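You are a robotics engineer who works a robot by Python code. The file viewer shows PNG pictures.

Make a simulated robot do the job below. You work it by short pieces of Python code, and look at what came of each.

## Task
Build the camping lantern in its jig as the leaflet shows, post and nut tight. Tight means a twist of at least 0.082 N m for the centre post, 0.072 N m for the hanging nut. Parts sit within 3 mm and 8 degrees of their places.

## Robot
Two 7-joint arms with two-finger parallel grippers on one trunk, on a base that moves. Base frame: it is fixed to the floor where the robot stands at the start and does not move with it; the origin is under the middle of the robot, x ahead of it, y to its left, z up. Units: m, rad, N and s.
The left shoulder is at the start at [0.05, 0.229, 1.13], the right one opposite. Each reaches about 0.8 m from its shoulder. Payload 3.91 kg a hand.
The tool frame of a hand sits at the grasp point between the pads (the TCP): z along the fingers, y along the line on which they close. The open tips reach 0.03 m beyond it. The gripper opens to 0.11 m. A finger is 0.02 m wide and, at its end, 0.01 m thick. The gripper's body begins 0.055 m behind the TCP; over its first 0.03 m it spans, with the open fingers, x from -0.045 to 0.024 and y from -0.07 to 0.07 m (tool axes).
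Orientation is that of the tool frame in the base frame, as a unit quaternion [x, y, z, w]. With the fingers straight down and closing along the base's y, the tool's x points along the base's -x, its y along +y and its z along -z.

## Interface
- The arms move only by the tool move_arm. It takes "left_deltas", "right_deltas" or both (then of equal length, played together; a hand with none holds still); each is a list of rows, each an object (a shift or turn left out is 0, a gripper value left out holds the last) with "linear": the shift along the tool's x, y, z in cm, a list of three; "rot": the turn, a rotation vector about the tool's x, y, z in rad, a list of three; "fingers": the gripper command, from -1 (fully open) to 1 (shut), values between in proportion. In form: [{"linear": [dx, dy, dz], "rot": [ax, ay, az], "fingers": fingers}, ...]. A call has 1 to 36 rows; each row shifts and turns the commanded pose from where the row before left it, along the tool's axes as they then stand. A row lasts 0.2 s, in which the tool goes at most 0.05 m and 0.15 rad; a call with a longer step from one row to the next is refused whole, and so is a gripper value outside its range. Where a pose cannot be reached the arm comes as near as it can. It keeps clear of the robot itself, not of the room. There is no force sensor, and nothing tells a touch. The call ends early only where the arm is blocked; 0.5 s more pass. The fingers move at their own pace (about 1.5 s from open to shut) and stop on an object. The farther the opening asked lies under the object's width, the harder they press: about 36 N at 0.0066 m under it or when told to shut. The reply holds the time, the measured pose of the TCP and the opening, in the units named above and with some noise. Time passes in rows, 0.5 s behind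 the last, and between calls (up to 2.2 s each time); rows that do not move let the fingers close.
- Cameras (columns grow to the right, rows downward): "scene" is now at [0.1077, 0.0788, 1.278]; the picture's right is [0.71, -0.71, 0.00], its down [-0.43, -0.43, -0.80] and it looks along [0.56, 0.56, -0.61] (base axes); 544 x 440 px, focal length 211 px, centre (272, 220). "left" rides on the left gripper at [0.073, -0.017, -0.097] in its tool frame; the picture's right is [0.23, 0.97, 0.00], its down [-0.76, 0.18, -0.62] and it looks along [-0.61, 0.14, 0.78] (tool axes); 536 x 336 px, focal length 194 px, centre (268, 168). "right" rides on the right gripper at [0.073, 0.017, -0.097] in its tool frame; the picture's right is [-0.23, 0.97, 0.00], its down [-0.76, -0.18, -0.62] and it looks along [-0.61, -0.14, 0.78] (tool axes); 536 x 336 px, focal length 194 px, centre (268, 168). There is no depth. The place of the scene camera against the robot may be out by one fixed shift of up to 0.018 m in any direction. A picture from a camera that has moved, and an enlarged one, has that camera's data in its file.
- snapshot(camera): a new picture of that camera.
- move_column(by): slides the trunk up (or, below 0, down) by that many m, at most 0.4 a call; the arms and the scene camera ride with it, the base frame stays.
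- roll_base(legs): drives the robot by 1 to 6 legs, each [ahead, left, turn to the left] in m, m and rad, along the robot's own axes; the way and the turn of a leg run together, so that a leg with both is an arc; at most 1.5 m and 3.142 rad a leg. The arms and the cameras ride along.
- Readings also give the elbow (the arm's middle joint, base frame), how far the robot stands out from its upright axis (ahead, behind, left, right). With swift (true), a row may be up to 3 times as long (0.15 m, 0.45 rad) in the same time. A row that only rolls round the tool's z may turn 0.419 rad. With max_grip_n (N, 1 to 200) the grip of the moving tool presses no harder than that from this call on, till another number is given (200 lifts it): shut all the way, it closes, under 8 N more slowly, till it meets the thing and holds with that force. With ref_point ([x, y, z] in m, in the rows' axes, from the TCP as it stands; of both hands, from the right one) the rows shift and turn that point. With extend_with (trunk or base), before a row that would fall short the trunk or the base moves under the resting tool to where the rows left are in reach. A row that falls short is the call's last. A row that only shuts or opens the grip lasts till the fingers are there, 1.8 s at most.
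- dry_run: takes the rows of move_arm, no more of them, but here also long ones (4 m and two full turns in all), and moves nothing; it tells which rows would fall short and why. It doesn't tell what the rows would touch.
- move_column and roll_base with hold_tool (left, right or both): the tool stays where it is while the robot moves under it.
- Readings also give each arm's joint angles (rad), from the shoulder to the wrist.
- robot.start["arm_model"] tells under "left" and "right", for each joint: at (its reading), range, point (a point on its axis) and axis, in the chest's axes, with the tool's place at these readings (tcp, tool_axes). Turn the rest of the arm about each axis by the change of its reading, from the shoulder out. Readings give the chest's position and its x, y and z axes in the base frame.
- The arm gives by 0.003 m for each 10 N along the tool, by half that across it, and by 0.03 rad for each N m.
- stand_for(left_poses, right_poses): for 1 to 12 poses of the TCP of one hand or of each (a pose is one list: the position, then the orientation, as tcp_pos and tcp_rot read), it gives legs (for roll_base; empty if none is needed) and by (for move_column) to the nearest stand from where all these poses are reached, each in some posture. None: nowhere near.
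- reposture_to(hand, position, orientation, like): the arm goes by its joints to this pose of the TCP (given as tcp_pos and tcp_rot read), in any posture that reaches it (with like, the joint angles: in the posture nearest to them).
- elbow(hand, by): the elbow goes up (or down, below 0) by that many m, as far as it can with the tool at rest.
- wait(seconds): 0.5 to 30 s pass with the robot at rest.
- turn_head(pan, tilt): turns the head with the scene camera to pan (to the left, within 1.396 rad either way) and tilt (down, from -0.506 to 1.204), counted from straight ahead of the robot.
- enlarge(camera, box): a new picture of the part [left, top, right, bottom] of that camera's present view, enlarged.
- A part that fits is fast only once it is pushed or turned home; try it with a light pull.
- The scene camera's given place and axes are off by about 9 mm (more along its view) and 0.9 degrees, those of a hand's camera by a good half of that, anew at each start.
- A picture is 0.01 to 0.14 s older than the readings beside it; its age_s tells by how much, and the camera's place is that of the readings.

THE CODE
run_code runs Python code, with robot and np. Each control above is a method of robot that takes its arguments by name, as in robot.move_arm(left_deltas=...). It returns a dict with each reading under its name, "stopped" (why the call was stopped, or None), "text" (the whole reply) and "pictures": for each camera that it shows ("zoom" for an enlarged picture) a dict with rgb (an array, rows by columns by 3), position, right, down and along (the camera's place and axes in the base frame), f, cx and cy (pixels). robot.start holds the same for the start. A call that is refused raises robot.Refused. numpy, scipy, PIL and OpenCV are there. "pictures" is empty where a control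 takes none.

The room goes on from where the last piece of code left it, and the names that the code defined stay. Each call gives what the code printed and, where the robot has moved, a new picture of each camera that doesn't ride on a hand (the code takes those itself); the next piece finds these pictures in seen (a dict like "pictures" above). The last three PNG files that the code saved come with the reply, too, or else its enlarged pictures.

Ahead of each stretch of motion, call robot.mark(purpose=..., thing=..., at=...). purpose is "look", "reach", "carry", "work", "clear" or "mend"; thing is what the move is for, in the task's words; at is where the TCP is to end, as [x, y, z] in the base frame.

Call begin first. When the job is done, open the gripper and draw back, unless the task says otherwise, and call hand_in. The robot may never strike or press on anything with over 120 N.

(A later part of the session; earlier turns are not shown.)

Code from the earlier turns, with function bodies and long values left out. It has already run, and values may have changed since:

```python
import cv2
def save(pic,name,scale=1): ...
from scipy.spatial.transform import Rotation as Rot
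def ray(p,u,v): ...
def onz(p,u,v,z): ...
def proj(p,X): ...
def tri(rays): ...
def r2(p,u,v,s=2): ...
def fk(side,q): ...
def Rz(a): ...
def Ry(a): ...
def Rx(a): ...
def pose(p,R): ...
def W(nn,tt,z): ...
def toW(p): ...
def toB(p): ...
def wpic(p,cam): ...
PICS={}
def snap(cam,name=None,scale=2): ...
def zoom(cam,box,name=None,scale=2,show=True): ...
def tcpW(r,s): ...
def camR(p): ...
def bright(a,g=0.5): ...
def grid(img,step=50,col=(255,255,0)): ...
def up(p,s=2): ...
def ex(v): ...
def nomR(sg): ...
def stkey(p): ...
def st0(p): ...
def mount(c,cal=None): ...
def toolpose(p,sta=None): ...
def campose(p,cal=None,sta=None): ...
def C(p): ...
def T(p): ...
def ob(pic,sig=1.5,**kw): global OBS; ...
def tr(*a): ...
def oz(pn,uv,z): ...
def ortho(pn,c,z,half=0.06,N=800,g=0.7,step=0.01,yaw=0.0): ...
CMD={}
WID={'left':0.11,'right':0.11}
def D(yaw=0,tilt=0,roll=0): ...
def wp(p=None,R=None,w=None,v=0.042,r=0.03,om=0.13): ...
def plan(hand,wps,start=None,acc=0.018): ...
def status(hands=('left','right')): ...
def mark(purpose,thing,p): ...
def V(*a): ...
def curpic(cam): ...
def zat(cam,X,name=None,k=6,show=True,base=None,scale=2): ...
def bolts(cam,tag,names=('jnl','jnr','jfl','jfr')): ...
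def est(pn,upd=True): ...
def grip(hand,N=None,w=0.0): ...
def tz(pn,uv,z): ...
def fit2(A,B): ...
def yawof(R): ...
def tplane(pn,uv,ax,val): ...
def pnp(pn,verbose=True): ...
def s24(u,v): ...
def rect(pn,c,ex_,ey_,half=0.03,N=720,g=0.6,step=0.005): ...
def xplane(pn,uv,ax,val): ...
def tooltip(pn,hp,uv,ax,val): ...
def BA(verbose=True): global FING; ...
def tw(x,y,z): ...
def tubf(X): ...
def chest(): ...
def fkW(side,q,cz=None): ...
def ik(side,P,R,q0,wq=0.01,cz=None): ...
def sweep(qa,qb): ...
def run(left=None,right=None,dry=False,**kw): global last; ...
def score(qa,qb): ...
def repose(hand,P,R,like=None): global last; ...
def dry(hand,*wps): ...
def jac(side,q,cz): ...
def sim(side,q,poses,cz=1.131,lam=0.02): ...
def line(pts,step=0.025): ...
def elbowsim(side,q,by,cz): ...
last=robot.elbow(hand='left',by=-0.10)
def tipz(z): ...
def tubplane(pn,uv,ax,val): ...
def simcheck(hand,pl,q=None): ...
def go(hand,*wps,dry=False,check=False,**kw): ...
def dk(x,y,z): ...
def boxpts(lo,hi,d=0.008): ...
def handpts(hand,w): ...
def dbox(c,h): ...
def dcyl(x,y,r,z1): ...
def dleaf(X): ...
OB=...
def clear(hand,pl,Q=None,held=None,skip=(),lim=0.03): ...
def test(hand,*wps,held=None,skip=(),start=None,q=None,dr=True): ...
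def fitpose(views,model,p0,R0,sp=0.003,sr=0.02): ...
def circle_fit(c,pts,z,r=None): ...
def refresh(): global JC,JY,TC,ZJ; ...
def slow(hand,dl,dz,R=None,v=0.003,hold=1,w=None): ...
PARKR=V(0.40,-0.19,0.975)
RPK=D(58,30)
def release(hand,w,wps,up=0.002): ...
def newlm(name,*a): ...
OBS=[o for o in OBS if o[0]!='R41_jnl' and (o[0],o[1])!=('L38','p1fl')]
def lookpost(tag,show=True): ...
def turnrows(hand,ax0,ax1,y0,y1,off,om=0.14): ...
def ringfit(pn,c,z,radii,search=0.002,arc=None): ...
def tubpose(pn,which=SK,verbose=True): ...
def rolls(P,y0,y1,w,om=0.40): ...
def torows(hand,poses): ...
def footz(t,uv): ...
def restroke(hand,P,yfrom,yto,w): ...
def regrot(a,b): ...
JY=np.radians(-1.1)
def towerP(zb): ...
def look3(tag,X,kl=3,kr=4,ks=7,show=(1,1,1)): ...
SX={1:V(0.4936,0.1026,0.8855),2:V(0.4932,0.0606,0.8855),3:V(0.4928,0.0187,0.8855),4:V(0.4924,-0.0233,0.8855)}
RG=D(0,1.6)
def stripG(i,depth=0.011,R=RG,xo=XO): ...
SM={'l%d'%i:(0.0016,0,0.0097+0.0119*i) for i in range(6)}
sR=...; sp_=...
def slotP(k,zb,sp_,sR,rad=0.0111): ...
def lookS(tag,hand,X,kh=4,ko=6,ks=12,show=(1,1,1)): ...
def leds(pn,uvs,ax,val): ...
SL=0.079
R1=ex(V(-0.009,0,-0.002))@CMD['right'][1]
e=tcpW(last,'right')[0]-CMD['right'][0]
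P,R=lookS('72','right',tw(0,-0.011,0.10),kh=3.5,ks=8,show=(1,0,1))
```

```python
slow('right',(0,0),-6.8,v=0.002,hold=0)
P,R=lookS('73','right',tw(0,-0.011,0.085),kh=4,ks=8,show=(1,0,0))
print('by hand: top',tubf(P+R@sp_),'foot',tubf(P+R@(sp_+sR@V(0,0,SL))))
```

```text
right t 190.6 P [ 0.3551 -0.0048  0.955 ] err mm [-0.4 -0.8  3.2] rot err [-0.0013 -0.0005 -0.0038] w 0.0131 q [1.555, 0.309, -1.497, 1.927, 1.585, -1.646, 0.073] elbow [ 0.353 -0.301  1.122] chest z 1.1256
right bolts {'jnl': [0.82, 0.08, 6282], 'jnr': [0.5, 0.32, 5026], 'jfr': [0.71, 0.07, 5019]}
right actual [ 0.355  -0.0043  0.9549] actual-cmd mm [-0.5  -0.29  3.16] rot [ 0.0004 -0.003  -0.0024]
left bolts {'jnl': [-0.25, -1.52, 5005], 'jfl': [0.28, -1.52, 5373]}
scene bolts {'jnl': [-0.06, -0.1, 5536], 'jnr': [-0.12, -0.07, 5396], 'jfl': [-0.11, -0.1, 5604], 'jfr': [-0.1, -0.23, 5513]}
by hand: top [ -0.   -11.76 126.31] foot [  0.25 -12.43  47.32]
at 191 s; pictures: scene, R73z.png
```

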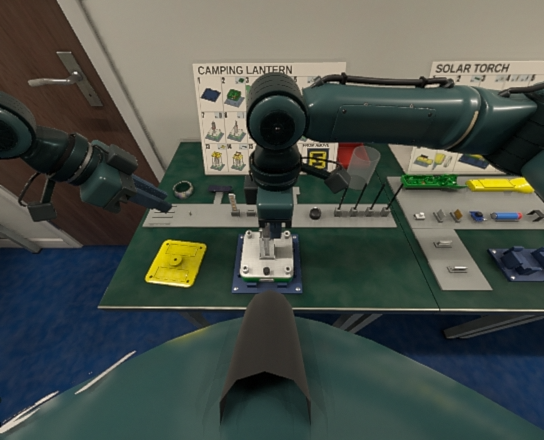

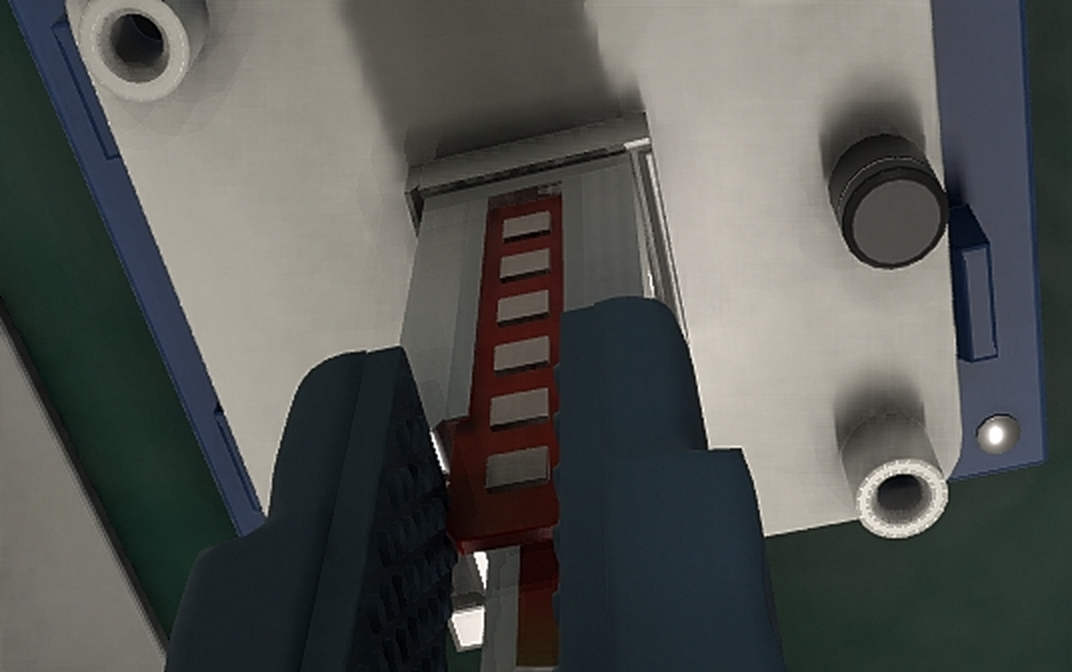

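```python
print('foot z',tubplane('R73z',(526,202),1,-0.0121))
TWC=V(-0.0006,-0.0001,0)   # tower top in the tub frame
OB['sR']=dbox(tw(0,-0.0112,0.087),(0.007,0.001,0.0395))
XO=-0.007
PG=stripG(4,xo=XO,depth=0.0105); p0=CMD['right'][0]
WR=[wp(p0+V(0.002,-0.022,0.018),v=0.02,r=0.012),wp(PG+V(-0.015,-0.005,0.05),D(15,1.6),0.023,r=0.03),wp(PG-RG@V(0,0,0.02),RG,v=0.02,r=0.003),wp(PG-RG@V(0,0,0.013),v=0.003)]
keep=WID['right']; WID['right']=0.021; test('right',*WR,start=(p0+V(0,0,0.003),CMD['right'][1])); WID['right']=keep
mark('clear','red LED strip',WR[0]['p'])
pl=release('right',0.021,WR,up=0.003); WID['right']=keep
mark('reach','white LED strip',PG)
run(right=pl+[pl[-1]])
zat('right',SX[4]+V(0,0,-0.02),'R74z',k=3.5); bolts('right','R74'); zat('left',SX[4]+V(0,0,-0.02),'L74z',k=5); zat('scene',tw(0,0,0.09),'S74z',k=8); bolts('scene','S74'); pnp('S74z',False)
```

```text
foot z [  0.59 -12.1   46.3 ]
sim right end [ 1.51  0.28 -1.54  1.49  1.49 -1.57  1.2 ] max q2 0.37 margins [1.39 0.68 1.02 0.56 1.24 0.34 1.8 ] err 0.0 elbow [ 0.35 -0.3   1.11]
clearance mm: {'post/fing': 7.5, 'tower/fing': 11.1, 'sR/fing': 2.8, 'strip4/fing': 4.1, 'strip3/fing': 11.5, 'post/cam': 23.3}
right t 194.5 P [ 0.4842 -0.0236  0.9185] err mm [-0.3 -0.3  0.4] rot err [ 0.0081 -0.0023 -0.0009] w 0.0221 q [1.48, 0.288, -1.527, 1.489, 1.457, -1.566, 1.199] elbow [ 0.352 -0.298  1.107] chest z 1.1326
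right bolts {'jfr': [0.13, 0.35, 4962]}
scene bolts {'jnl': [-0.1, -0.1, 5504], 'jnr': [-0.13, -0.05, 5401], 'jfl': [-0.11, -0.11, 5548], 'jfr': [-0.16, -0.14, 5428]}
at 195 s; pictures: scene, R74z.png, L74z.png, S74z.png
```

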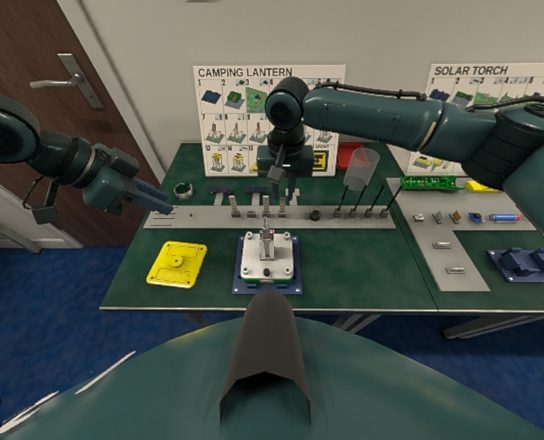

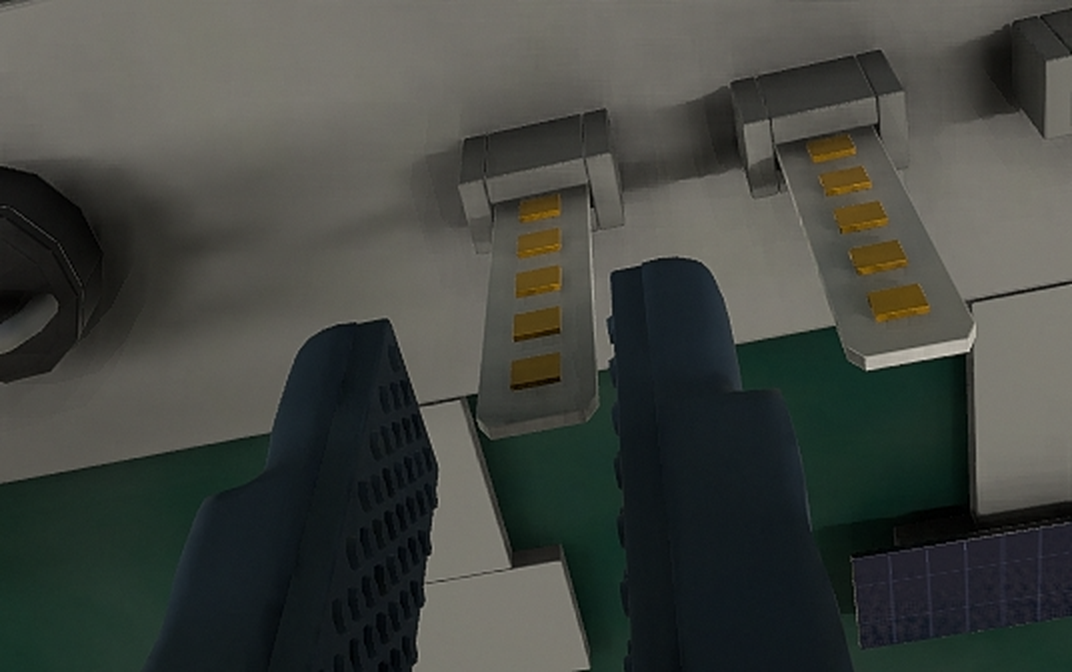

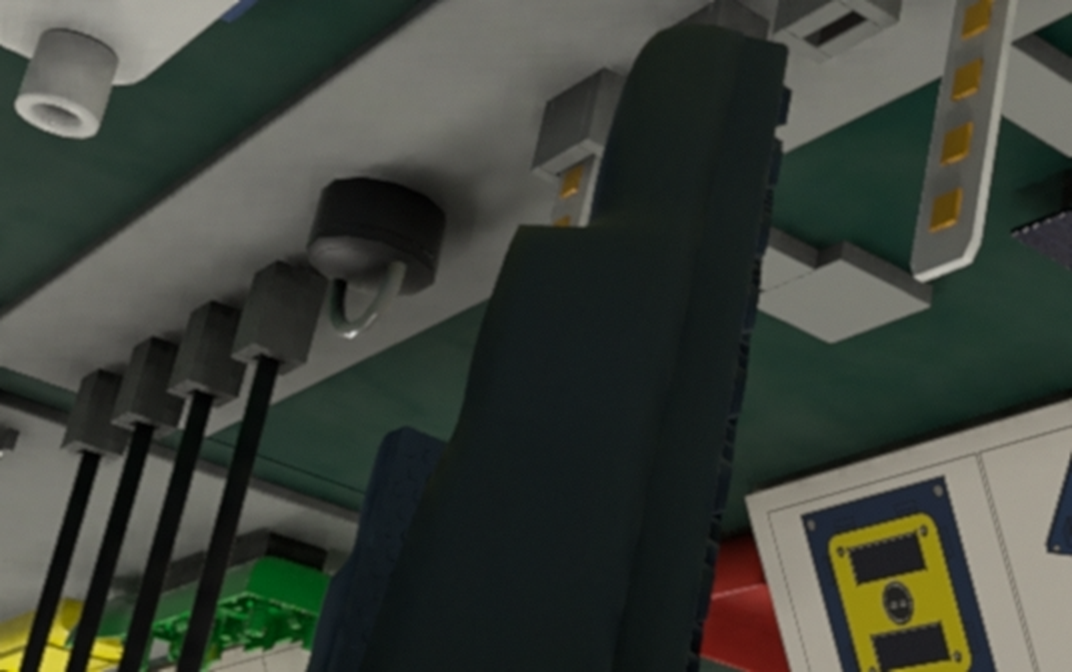

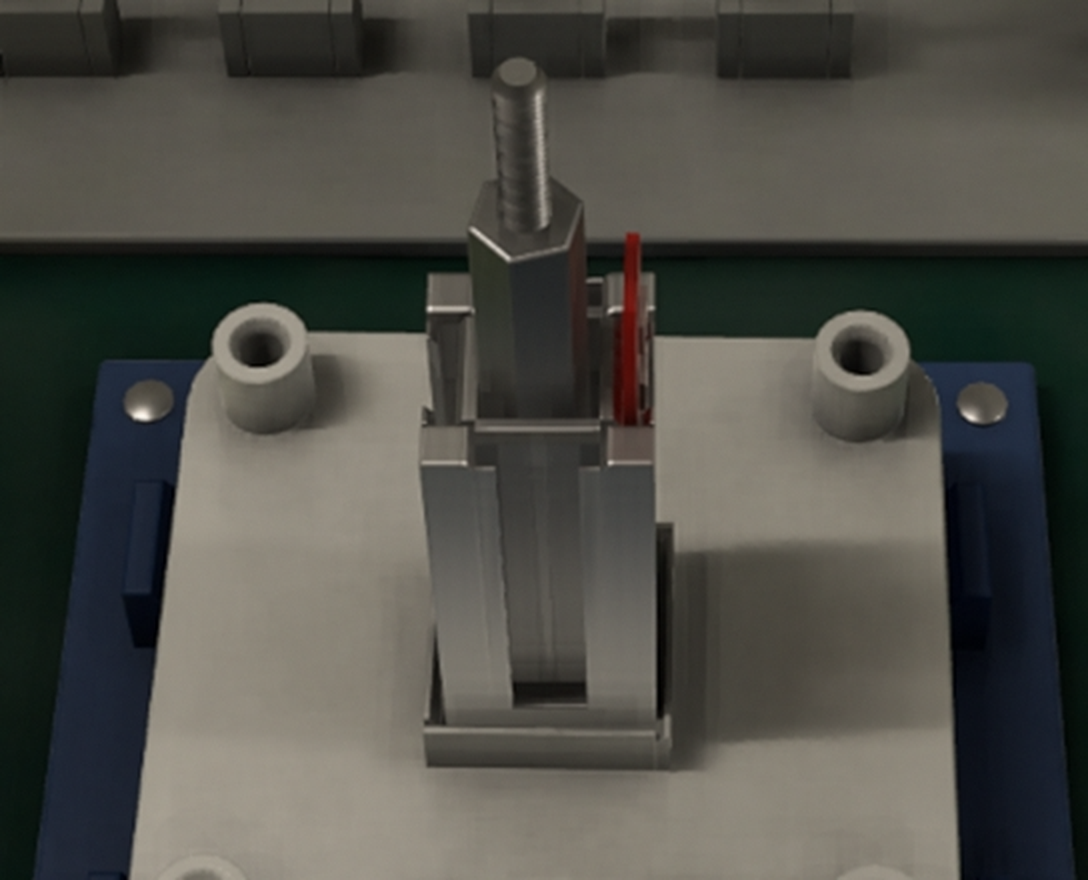

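```python
ob('R74z',2.5,led4=(536,369),led3=(898,299)); pnp('R74z'); P,R=est('R74z')
print('top in tool',R.T@(SX[4]-P)*1000)
s_,R_=fitpose([(T('R74z'),dict(l0=(536,369),l1=(537,323),l2=(539,279),l3=(539,241),l4=(540,207),tl=(487,429),tlb=(490,440),tr=(584,411),trb=(586,422)))],SM,R.T@(SX[4]-P),R.T@RG,sp=0.001,sr=0.02); print(s_*1000,P+R@s_, R@R_[:,2])
tubpose('S74z')
```

```text
pnp ('right', 194.5) 3 pts [-0.     -0.0004  0.0003  0.0002  0.0001 -0.0003] max res 0.6
right actual [ 0.484  -0.0234  0.9183] actual-cmd mm [-0.5  -0.09  0.23] rot [ 0.0053 -0.0023  0.0016]
top in tool [-7.4144 -0.0977 33.0568]
fit max res 0.6 shift [-0.27 -0.08 -0.48] rot [-0.0046  0.0036  0.0043]
[-7.6837 -0.1783 32.579 ] [ 0.4927 -0.0234  0.886 ] [ 0.0243  0.0046 -0.9997]
S74z deck centre [0.3544 0.0128] yaw -0.8 res [[-1.05, 0.89], [-1.14, -1.22], [1.42, 0.22], [0.76, 0.11]]
at 195 s; pictures: none, as the robot has not moved
```

```python
def ledfind(pn,hand_pose,n=5):
    "yellow LED faces near their predicted places; returns dict in 2x px"
    p=PICS[pn]; c=T(pn); s_,R_=hand_pose; im=p['rgb'].astype(float); out={}
    m=((im[...,0]>1.8*im[...,2]+10)&(im[...,1]>1.3*im[...,2]+5)&(im[...,0]>im[...,1])).astype(np.uint8)
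    nn,lab,st,ce=cv2.connectedComponentsWithStats(m)
    for i in range(n):
        uv=proj(c,s_+R_@V(*SM['l%d'%i])); uv2=proj(c,s_+R_@(V(*SM['l%d'%i])+V(-0.0004,0,-0.0003)))
        d=[np.linalg.norm(ce[j]+0.5-uv2) if st[j,4]>30 and j>0 else 1e9 for j in range(nn)]; j=int(np.argmin(d))
        if d[j]<0.004*c['f']/0.15: out['l%d'%i]=tuple(2*(ce[j]+0.5+(uv-uv2)))
    return out
print({k:np.round(v).tolist() for k,v in ledfind('R74z',(s_,R_)).items()})
PG2=PG+V(0.0006,0,0)
run(right=plan('right',[wp(PG2,v=0.004,w=0.02)]))
zat('right',SX[4]+V(0,0,-0.02),'R75z',k=4)
d=ledfind('R75z',(V(-0.007,0,0.0195),np.eye(3))); print({k:np.round(v).tolist() for k,v in d.items()})
ob('R75z',2.5,led4=d['l0']); pnp('R75z'); P,R=est('R75z'); print('top in tool',R.T@(SX[4]-P)*1000)
sp_,sR=fitpose([(T('R75z'),d)],SM,R.T@(SX[4]-P),R.T@RG,sp=0.001,sr=0.005); print(sp_*1000)
```

```text
{'l0': [535.0, 367.0], 'l1': [536.0, 320.0], 'l2': [538.0, 278.0], 'l3': [539.0, 240.0], 'l4': [540.0, 206.0]}
right t 195.9 P [ 0.4845 -0.0238  0.9049] err mm [-0.9 -0.5 -0.2] rot err [ 0.0081 -0.0023 -0.0009] w 0.0192 q [1.459, 0.288, -1.538, 1.485, 1.438, -1.548, 1.196] elbow [ 0.351 -0.298  1.099] chest z 1.1326
{'l0': [541.0, 382.0], 'l1': [543.0, 320.0], 'l2': [545.0, 266.0], 'l3': [546.0, 217.0], 'l4': [547.0, 174.0]}
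pnp ('right', 195.9) 1 pts [-0.0001 -0.0006 -0.     -0.      0.     -0.    ] max res 0.3
right actual [ 0.4848 -0.0237  0.9051] actual-cmd mm [-0.65 -0.44  0.01] rot [ 0.0052 -0.0018  0.001 ]
top in tool [-7.0183  0.3305 19.8292]
fit max res 0.3 shift [-0.33  0.12 -0.18] rot [-0.0015 -0.0005  0.    ]
[-7.3506  0.452  19.6495]
at 196 s; pictures: scene, R75z.png
```

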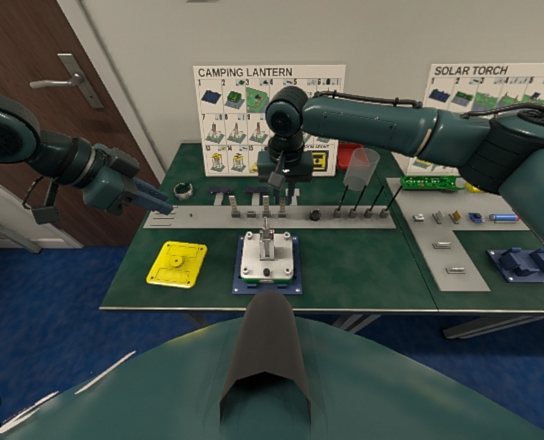

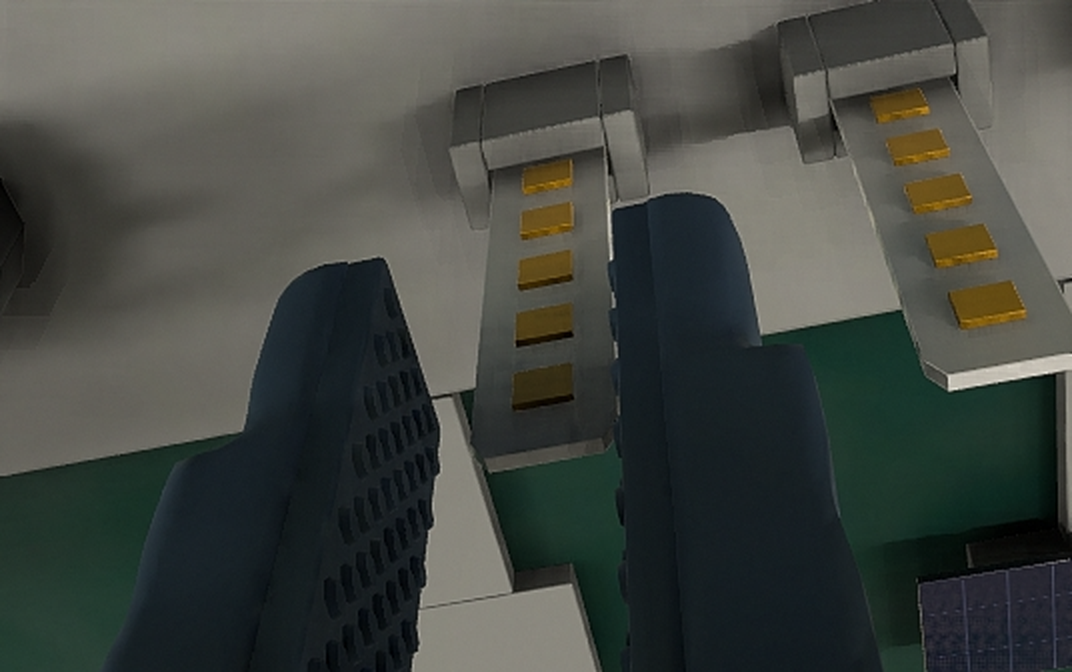

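```python
grip('right',20)
zat('right',SX[4]+V(0,0,-0.02),'R76z',k=4)
d=ledfind('R76z',(sp_,sR)); print({k:np.round(v).tolist() for k,v in d.items()})
sp_,sR=fitpose([(T('R76z'),d)],SM,V(-0.0072,0,0.0197),sR,sp=0.0005,sr=0.005); print(sp_*1000,Rot.from_matrix(sR).as_rotvec())
OB.pop('strip4',None)
def slotP(k,zb,sp_,sR,rad=0.0111):
    R=Rz(JY)@D(k-180)@sR.T
    return tw(TWC[0]+rad*np.cos(np.radians(k)),TWC[1]+rad*np.sin(np.radians(k)),zb+SL)-R@sp_,R
heldS=sp_+boxpts((-0.001,-0.007,0),(0.002,0.007,0.08),0.004)
PH,RH=slotP(360,0.107+0.006,sp_,sR); p0=CMD['right'][0]
W2=[wp(p0-RG@V(0,0,0.024),v=0.012,r=0.002),wp(p0+V(-0.012,0,0.095),D(45),r=0.04),wp(PH+V(0.035,-0.005,0.018),D(155),r=0.025),wp(PH+V(0,0,0.005),RH,v=0.015,r=0.003),wp(PH,v=0.003)]
qe,st=test('right',*W2,held=heldS)
qe,st=test('right',wp(slotP(360,0.047,sp_,sR)[0],w=0.014),start=st,q=qe)
```

```text
right t 197.0 P [ 0.4845 -0.0237  0.9048] err mm [-1.  -0.4 -0.3] rot err [ 0.0081 -0.0023 -0.0009] w 0.0129 q [1.459, 0.288, -1.538, 1.485, 1.438, -1.546, 1.196] elbow [ 0.351 -0.298  1.099] chest z 1.1326
{'l0': [536.0, 383.0], 'l1': [539.0, 322.0], 'l2': [541.0, 267.0], 'l3': [543.0, 219.0], 'l4': [545.0, 175.0]}
fit max res 0.4 shift [-0.18 -0.02 -0.1 ] rot [-0.002  -0.0009 -0.    ]
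[-7.3764 -0.0214 19.5983] [0.0018 0.0003 0.0009]
sim right end [ 1.61  0.23 -1.36  1.8   1.66 -1.78 -1.54] max q2 0.28 margins [1.33 0.63 1.04 0.72 1.2  0.22 1.46] err 0.0 elbow [ 0.36 -0.28  1.15]
clearance mm: {'post/cam': 15.3, 'strip3/fing': 20.3, 'strip3/held': 24.5, 'tower/held': 5.0, 'sR/held': 3.8, 'post/held': 2.5, 'post/fing': 16.7}
29 rows: every row is in reach
sim right end [ 1.5   0.25 -1.46  1.83  1.53 -1.68 -1.55] max q2 0.25 margins [1.38 0.63 1.11 0.69 1.23 0.25 1.45] err 0.0 elbow [ 0.35 -0.29  1.11]
clearance mm: {'post/fing': 1.9, 'sR/fing': 1.2, 'tower/fing': 8.6}
at 197 s; pictures: scene, R76z.png
```

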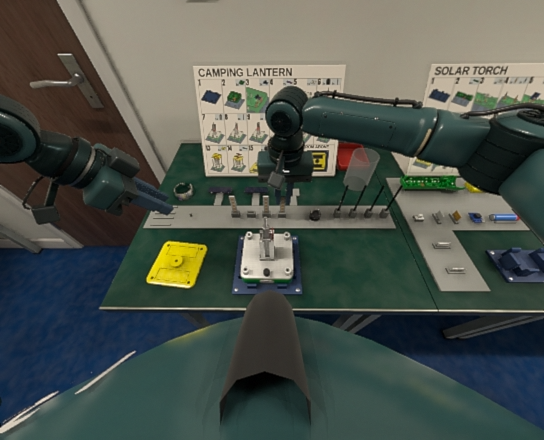

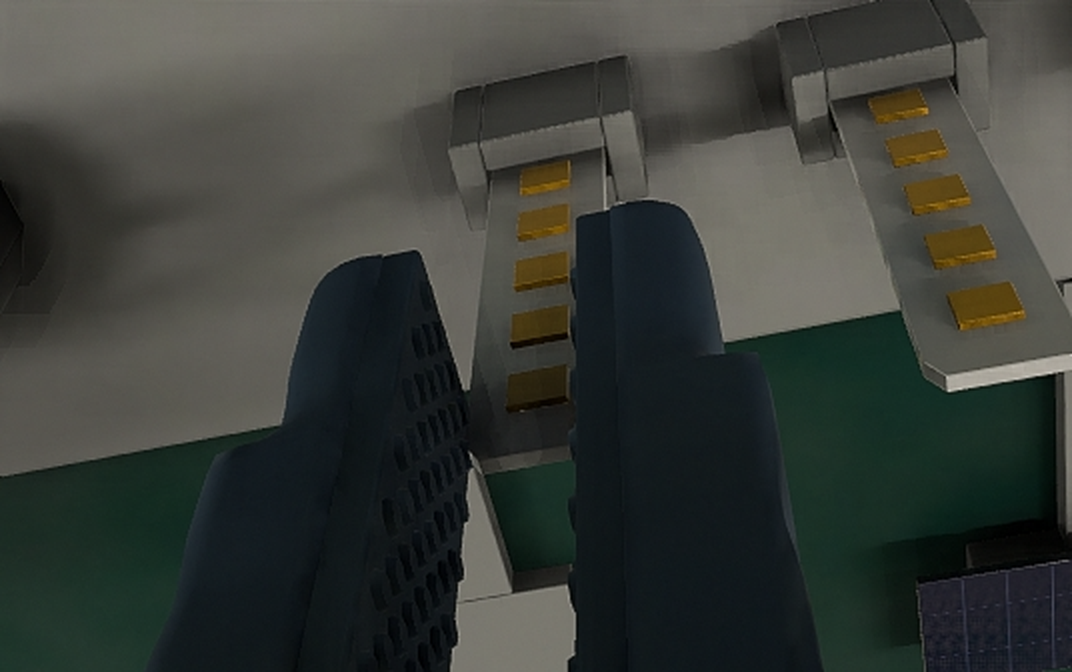

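```python
mark('carry','white LED strip',slotP(360,0.047,sp_,sR)[0])
pl=plan('right',W2); run(right=pl+[pl[-1]])
P,R=lookS('77','right',tw(0.0105,0,0.112),kh=5,ko=8)
print('by hand: top',tubf(P+R@sp_),'foot',tubf(P+R@(sp_+sR@V(0,0,SL))))
```

```text
right t 203.3 P [0.3728 0.0124 1.0209] err mm [-0.6 -0.5  0.4] rot err [ 0.0017 -0.0004  0.0047] w 0.0129 q [1.679, 0.243, -1.415, 1.794, 1.716, -1.724, -1.555] elbow [ 0.353 -0.281  1.161] chest z 1.1261
right bolts {'jnr': [0.71, 1.21, 4857], 'jfl': [0.81, 0.88, 6021], 'jfr': [0.86, 1.0, 5008]}
right actual [0.3723 0.0126 1.0209] actual-cmd mm [-1.09 -0.25  0.44] rot [0.0014 0.0003 0.0039]
left bolts {'jnl': [-0.16, -1.64, 5042], 'jfl': [0.34, -1.67, 5385]}
scene bolts {'jnl': [-0.11, -0.1, 5513], 'jnr': [-0.14, 0.01, 5390], 'jfl': [-0.18, -0.03, 5513], 'jfr': [-0.18, -0.16, 5537]}
by hand: top [  9.41  -0.37 192.44] foot [  9.38  -0.26 113.44]
at 203 s; pictures: scene, R77z.png, L77z.png, S77z.png
```

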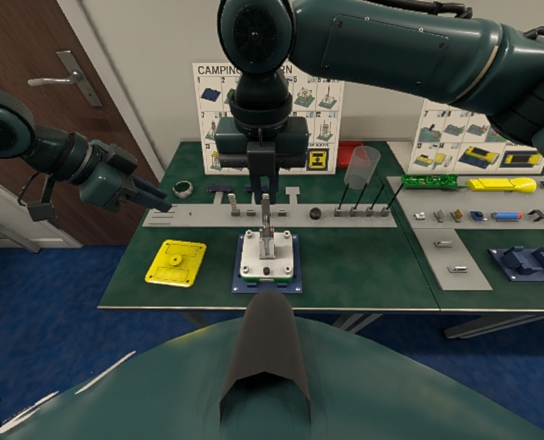

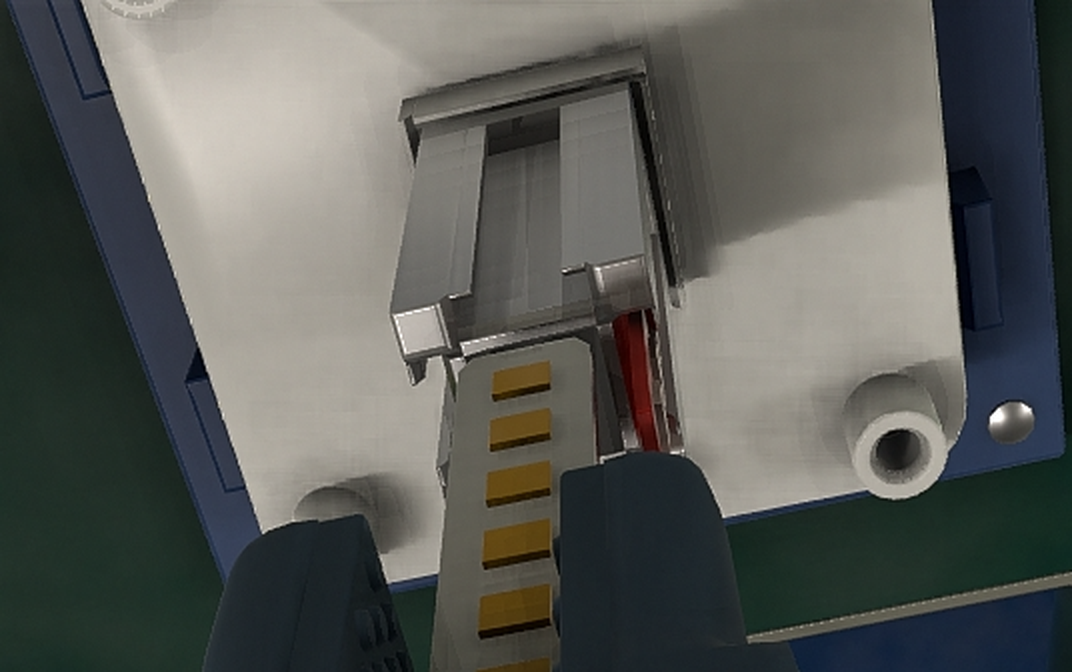

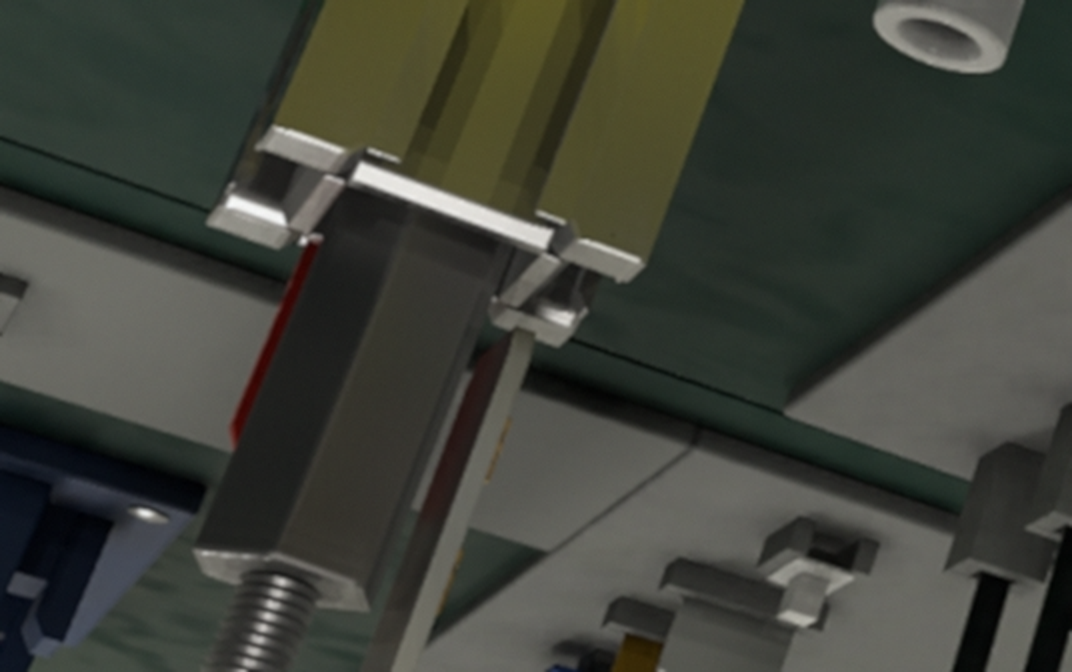

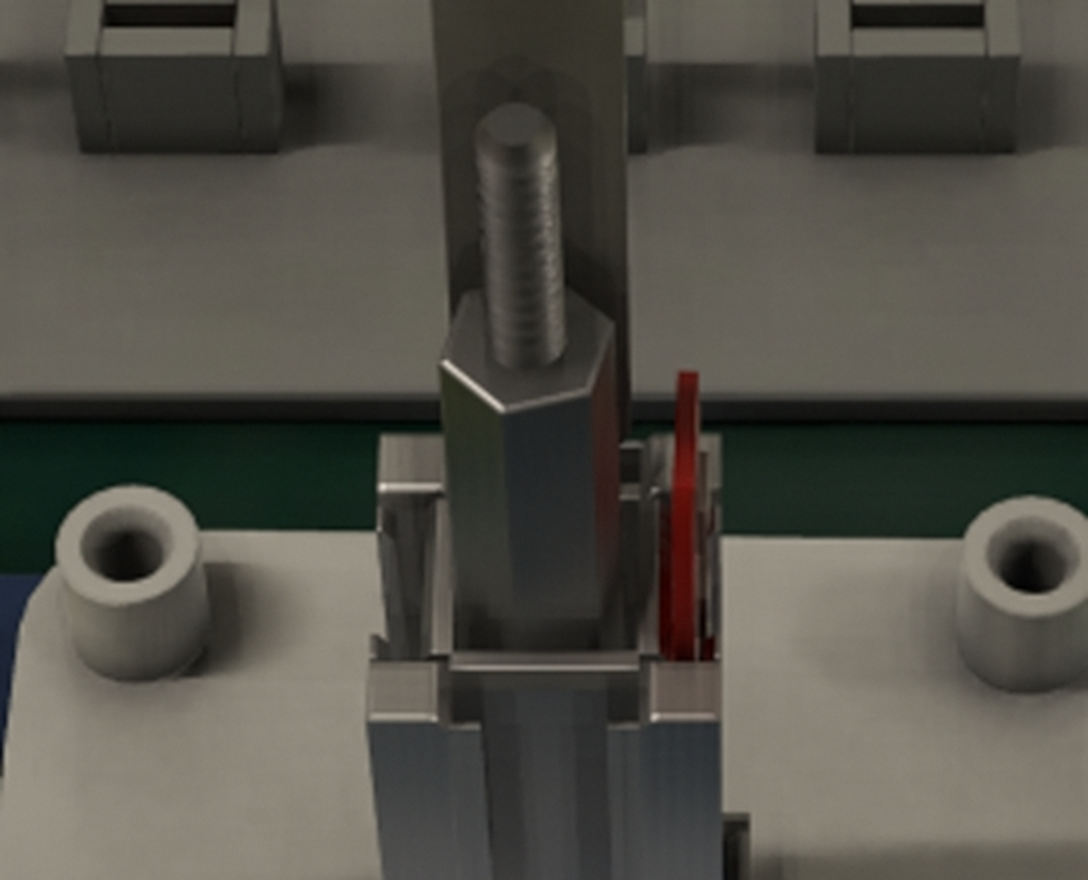

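```python
cs=[tubf(oz('S77z',uv,ZJ+0.107)) for uv in [(367,722),(720,722),(721,435),(379,435)]]; print('tower S',np.mean(cs,0))
print('tower R',tubplane('R77z',(391,315),2,0.107),tubplane('R77z',(644,255),2,0.107))
print('tower L',tubplane('L77z',(275,125),1,0.0139),tubplane('L77z',(644,263),1,0.0139))
print('strip edge L',tubplane('L77z',(524,335),1,0.0068),tubplane('L77z',(402,665),1,0.0068))
print('strip S',tubplane('S77z',(632,420),0,0.0088),tubplane('S77z',(434,10),0,0.0088),tubplane('S77z',(627,10),0,0.0088))
print('foot R',tubplane('R77z',(471,360),0,0.0102),tubplane('R77z',(578,336),0,0.0102))
```

```text
tower S [  0.06   -0.415 107.   ]
tower R [ 13.49  13.93 107.  ] [ 14.04 -13.82 107.  ]
tower L [-14.05  13.9  106.79] [ 13.57  13.9  106.79]
strip edge L [  8.25   6.8  113.97] [  8.58   6.8  143.74]
strip S [  8.8   -7.21 116.36] [  8.8    6.29 166.28] [  8.8   -7.68 166.48]
foot R [ 10.2    5.56 115.76] [ 10.2   -5.85 115.4 ]
at 203 s; pictures: none, as the robot has not moved
```

```python
R1=ex(V(0.002,-0.011,-0.003))@CMD['right'][1]
slow('right',(1.3,0.0),-3.0,R=R1,v=0.002)
P,R=lookS('78','right',tw(0.0105,0,0.112),kh=8,ko=8,show=(1,1,0))
print('by hand: top',tubf(P+R@sp_),'foot',tubf(P+R@(sp_+sR@V(0,0,SL))))
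```

```text
right t 204.0 P [0.3741 0.0114 1.0178] err mm [-0.5 -1.5  0.3] rot err [-0.0024  0.0009  0.0058] w 0.0129 q [1.674, 0.244, -1.422, 1.799, 1.7, -1.717, -1.553] elbow [ 0.354 -0.284  1.161] chest z 1.1262
right bolts {'jnr': [-0.24, -0.53, 4905], 'jfl': [0.34, -0.36, 6234], 'jfr': [0.55, -0.68, 5026]}
right actual [0.3736 0.0127 1.0177] actual-cmd mm [-1.04 -0.18  0.25] rot [-0.0009  0.0024  0.0071]
left bolts {'jnl': [-0.16, -1.55, 5002], 'jfl': [0.32, -1.54, 5412]}
scene bolts {'jnl': [-0.03, -0.11, 5484], 'jnr': [-0.07, -0.13, 5344], 'jfl': [-0.1, -0.04, 5598], 'jfr': [-0.08, -0.17, 5541]}
by hand: top [ 10.94  -0.28 189.19] foot [ 11.61  -0.18 110.19]
at 204 s; pictures: scene, R78z.png, L78z.png
```

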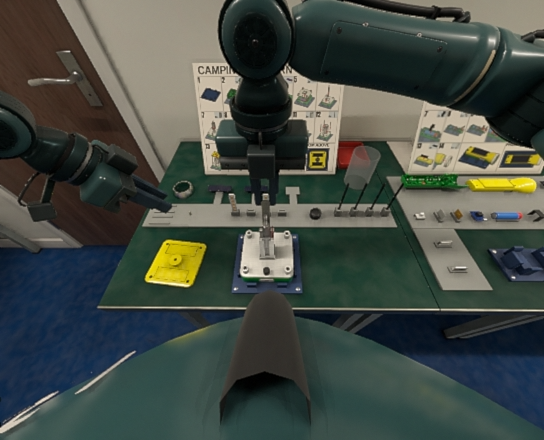

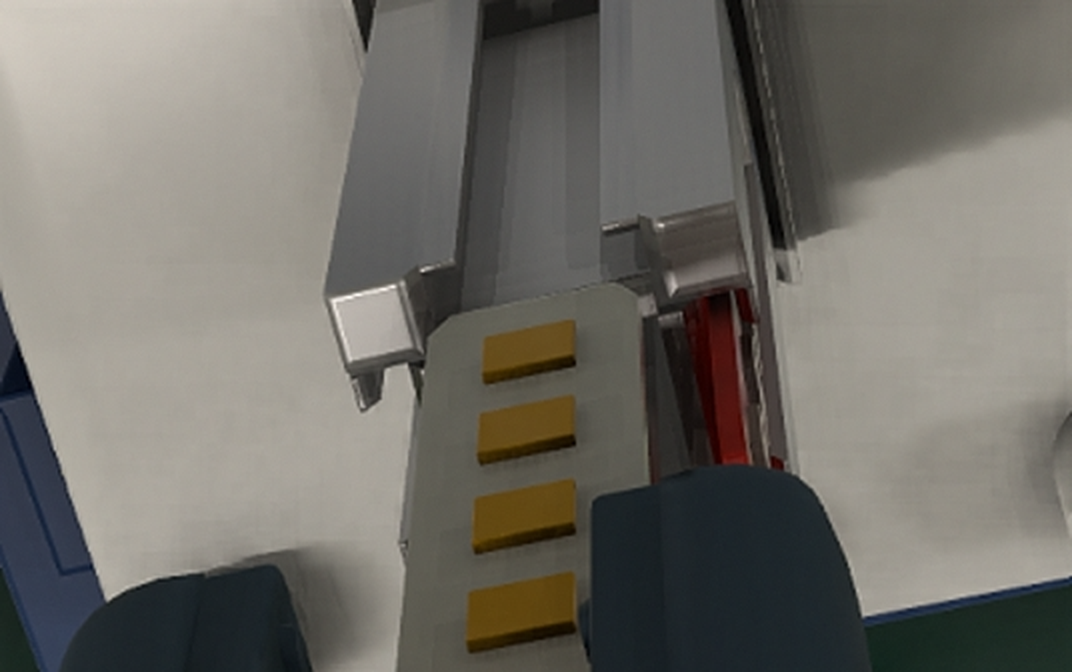

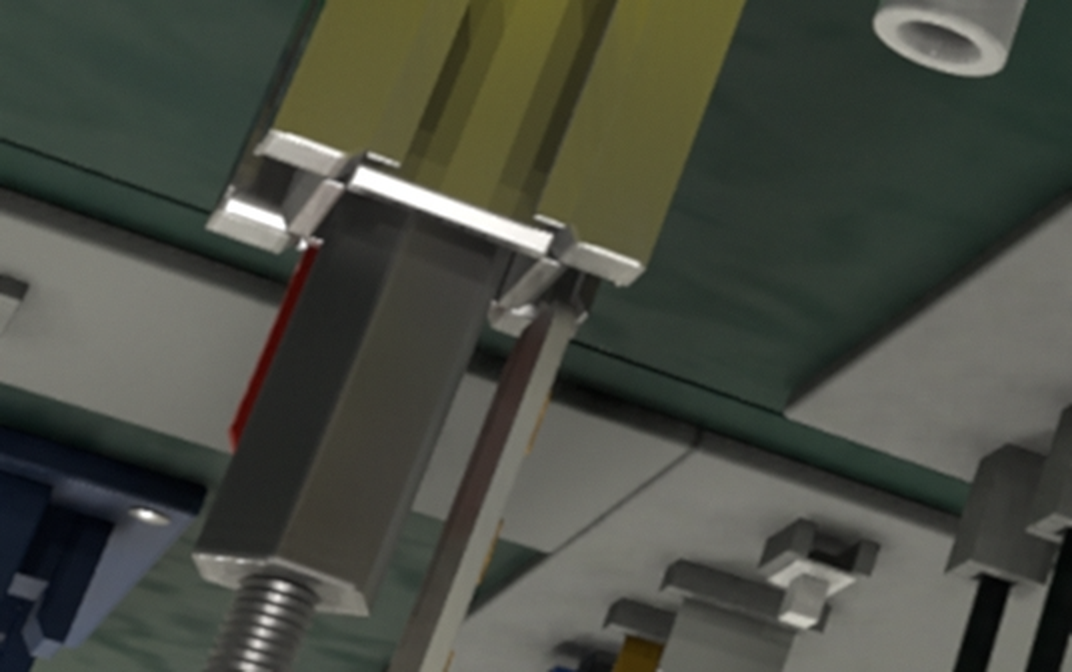

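```python
print('tower L',tubplane('L78z',(274,129),1,0.0139),tubplane('L78z',(644,267),1,0.0139))
print('strip edge L',tubplane('L78z',(565,318),1,0.0068),tubplane('L78z',(431,665),1,0.0068))
print('tower R',tubplane('R78z',(324,298),2,0.107),tubplane('R78z',(735,203),2,0.107))
print('foot R',tubplane('R78z',(448,315),0,0.0115),tubplane('R78z',(617,281),0,0.0115))
```

```text
tower L [-14.03  13.9  106.78] [ 13.64  13.9  106.76]
strip edge L [ 10.6    6.8  110.96] [ 10.48   6.8  142.71]
tower R [ 13.44  14.17 107.  ] [ 13.91 -13.87 107.  ]
foot R [ 11.5    6.   109.54] [ 11.5   -5.44 109.85]
at 204 s; pictures: none, as the robot has not moved
```

```python
def slidein(hand,dl,zfoot,R=None):
    mark('work','white LED strip',CMD[hand][0]+V(0,0,0.047-zfoot))
    slow(hand,dl,-12,R=R,v=0.0025,hold=0)
    e=tcpW(last,hand)[0]-CMD[hand][0]
    if e[2]>0.0025: raise RuntimeError('resists')
    p0=CMD[hand][0]; d=0.047-(zfoot-0.012)
    run(**{hand:plan(hand,[wp(p0+V(0,0,d+0.012),v=0.008,r=0.001),wp(p0+V(0,0,d-0.003),v=0.003)])})
slidein('right',(0.3,-0.1),0.1097)
P,R=lookS('79','right',tw(0.0105,0,0.09),kh=4,ko=5,show=(1,1,0))
print('by hand: top',tubf(P+R@sp_),'foot',tubf(P+R@(sp_+sR@V(0,0,SL))))
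```

```text
right t 205.3 P [0.3733 0.0118 1.0031] err mm [-1.6 -0.9 -2.4] rot err [-0.0024  0.0009  0.0058] w 0.0129 q [1.651, 0.246, -1.44, 1.81, 1.674, -1.7, -1.552] elbow [ 0.355 -0.286  1.152] chest z 1.1262
right t 207.5 P [0.3745 0.0142 0.954 ] err mm [-0.5  1.4  2.2] rot err [-0.0009 -0.0015  0.0058] w 0.0129 q [1.564, 0.251, -1.508, 1.827, 1.571, -1.632, -1.55] elbow [ 0.355 -0.287  1.125] chest z 1.1264
right bolts {'jnr': [0.69, 0.78, 4802], 'jfr': [0.74, 0.57, 4989]}
right actual [0.3743 0.0137 0.9544] actual-cmd mm [-0.64  0.87  2.66] rot [-0.0008  0.0021  0.0059]
left bolts {'jnl': [-0.22, -1.51, 4998], 'jnr': [-1.39, -3.46, 3651], 'jfl': [0.31, -1.54, 5365]}
scene bolts {'jnl': [-0.16, -0.07, 5530], 'jnr': [-0.2, -0.04, 5401], 'jfl': [-0.19, -0.06, 5623], 'jfr': [-0.24, -0.22, 5581]}
by hand: top [ 11.62   0.69 125.9 ] foot [12.32  0.8  46.9 ]
at 208 s; pictures: scene, R79z.png, L79z.png
```

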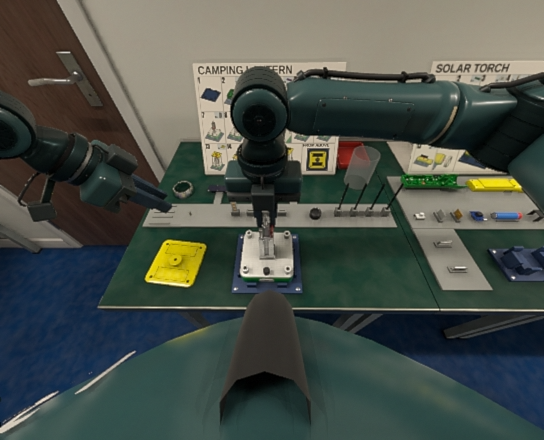

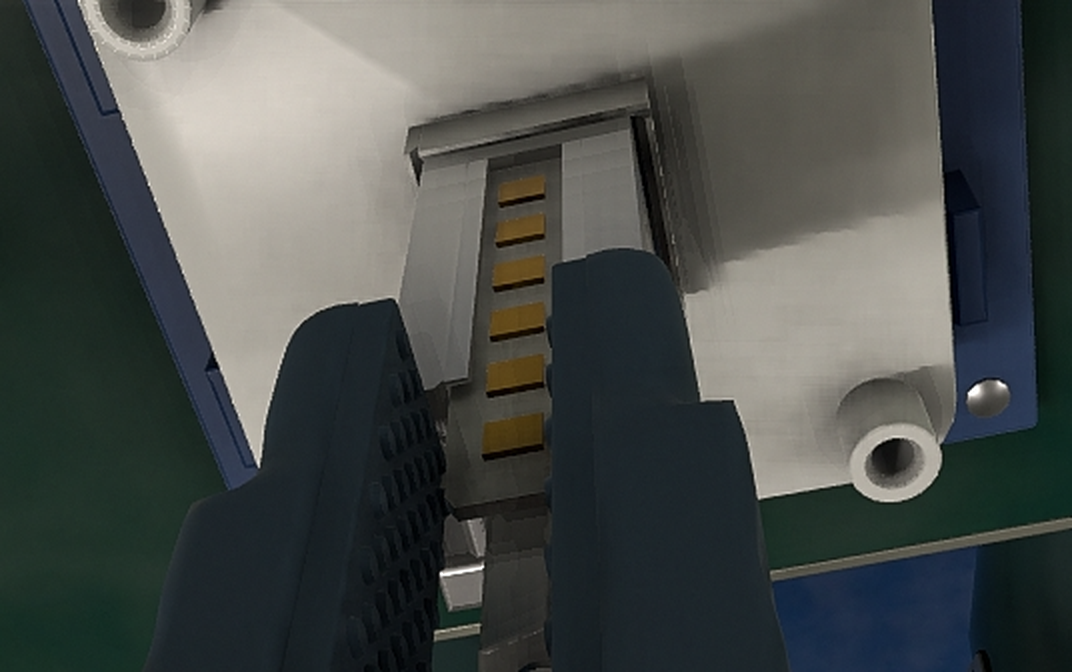

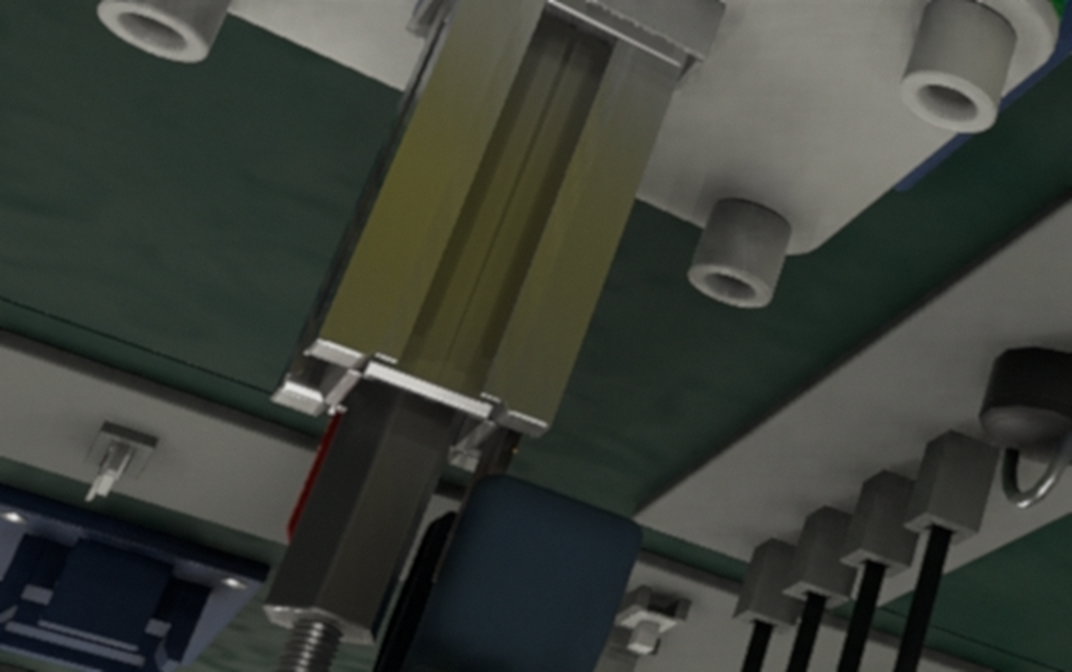

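```python
OBS=[o for o in OBS if o[0]!='L79_jnr']
OB['sB']=dbox(tw(0.011,0,0.087),(0.001,0.007,0.0395))
p0=CMD['right'][0]
WR=[wp(p0+V(0.022,0,0.018),v=0.02,r=0.012),wp(V(0.405,-0.09,0.995),D(115,10),r=0.05),wp(PARKR,RPK,0.015)]
keepR=WID['right']; WID['right']=0.020; test('right',*WR,start=(p0+V(0,0,0.003),CMD['right'][1])); WID['right']=keepR
plR=release('right',0.020,WR,up=0.003); WID['right']=keepR
PG=stripG(3,xo=-0.007,depth=0.0105)
WL=[wp(PG+V(-0.012,0.07,0.07),D(-18,8),0.023,r=0.05),wp(PG-RG@V(0,0,0.028),RG,v=0.022,r=0.01),wp(PG-RG@V(0,0,0.013),v=0.004)]
test('left',*WL,dr=False)
plL=plan('left',WL); h0=(CMD['left'][0],CMD['left'][1],WID['left']); plL=[h0]*12+plL+[plL[-1]]
print(len(plL),len(plR))
if run(left=plL,right=plR,dry=True):
    mark('reach','white LED strip',PG)
    run(left=plL,right=plR)
    zat('left',SX[3]+V(0,0,-0.02),'L80z',k=3.5); bolts('left','L80')
    d=ledfind('L80z',(V(-0.007,0,0.0328),np.eye(3))); print({k:np.round(v).tolist() for k,v in d.items()})
    ob('L80z',2.5,led3=d['l0']); pnp('L80z'); P,R=est('L80z'); print('top in tool',R.T@(SX[3]-P)*1000)
    zat('right',tw(0,0,0.10),'R80z',k=5); bolts('right','R80'); pnp('R80z')
```

```text
sim right end [ 1.4   1.22 -1.33  2.24  1.57 -1.15 -0.  ] max q2 1.22 margins [1.38 0.65 1.07 0.28 1.13 0.35 1.42] err 0.0 elbow [ 0.17 -0.51  1.11]
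clearance mm: {'post/fing': 9.3, 'tower/fing': 11.0, 'sR/fing': 6.3, 'sB/fing': 3.3}
sim left end [ 1.57  0.27 -1.63  1.47  1.55 -1.5   1.21] max q2 1.23 margins [1.31 0.67 0.94 0.31 1.26 0.48 1.79] err 0.0 elbow [0.35 0.29 1.12]
clearance mm: {'strip3/fing': 4.1, 'post/cam': 23.5}
28 21
28 rows: every row is in reach
left t 213.3 P [0.4836 0.021  0.9171] err mm [-1.2  2.3 -1. ] rot err [0.0025 0.0009 0.0049] w 0.024 q [1.571, 0.269, -1.628, 1.48, 1.552, -1.506, 1.216] elbow [0.353 0.293 1.124] chest z 1.1248
right t 213.3 P [ 0.4    -0.1906  0.9748] err mm [ 0.  -0.6 -0.2] rot err [0.001  0.0046 0.0022] w 0.0155 q [1.449, 1.223, -1.382, 2.232, 1.59, -1.133, -0.009] elbow [ 0.174 -0.512  1.114] chest z 1.1248
left bolts {'jfl': [0.36, -0.11, 5212], 'jfr': [0.49, -0.18, 5010]}
{'l0': [537.0, 373.0], 'l1': [540.0, 323.0], 'l2': [542.0, 279.0], 'l3': [544.0, 239.0], 'l4': [547.0, 203.0]}
pnp ('left', 213.3) 3 pts [-0.0003  0.0001  0.0003  0.0001  0.0002 -0.0003] max res 1.4
left actual [0.4828 0.0202 0.9173] actual-cmd mm [-2.1   1.5  -0.79] rot [0.0022 0.0015 0.0066]
top in tool [-9.1541 -1.6347 32.0526]
right bolts {'jnr': [0.28, 0.92, 6235], 'jfr': [0.42, 1.02, 5294]}
pnp ('right', 213.3) 2 pts [-0.0003 -0.0005 -0.0003 -0.0003  0.0001  0.0001] max res 0.3
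at 213 s; pictures: scene, L80z.png, R80z.png
```

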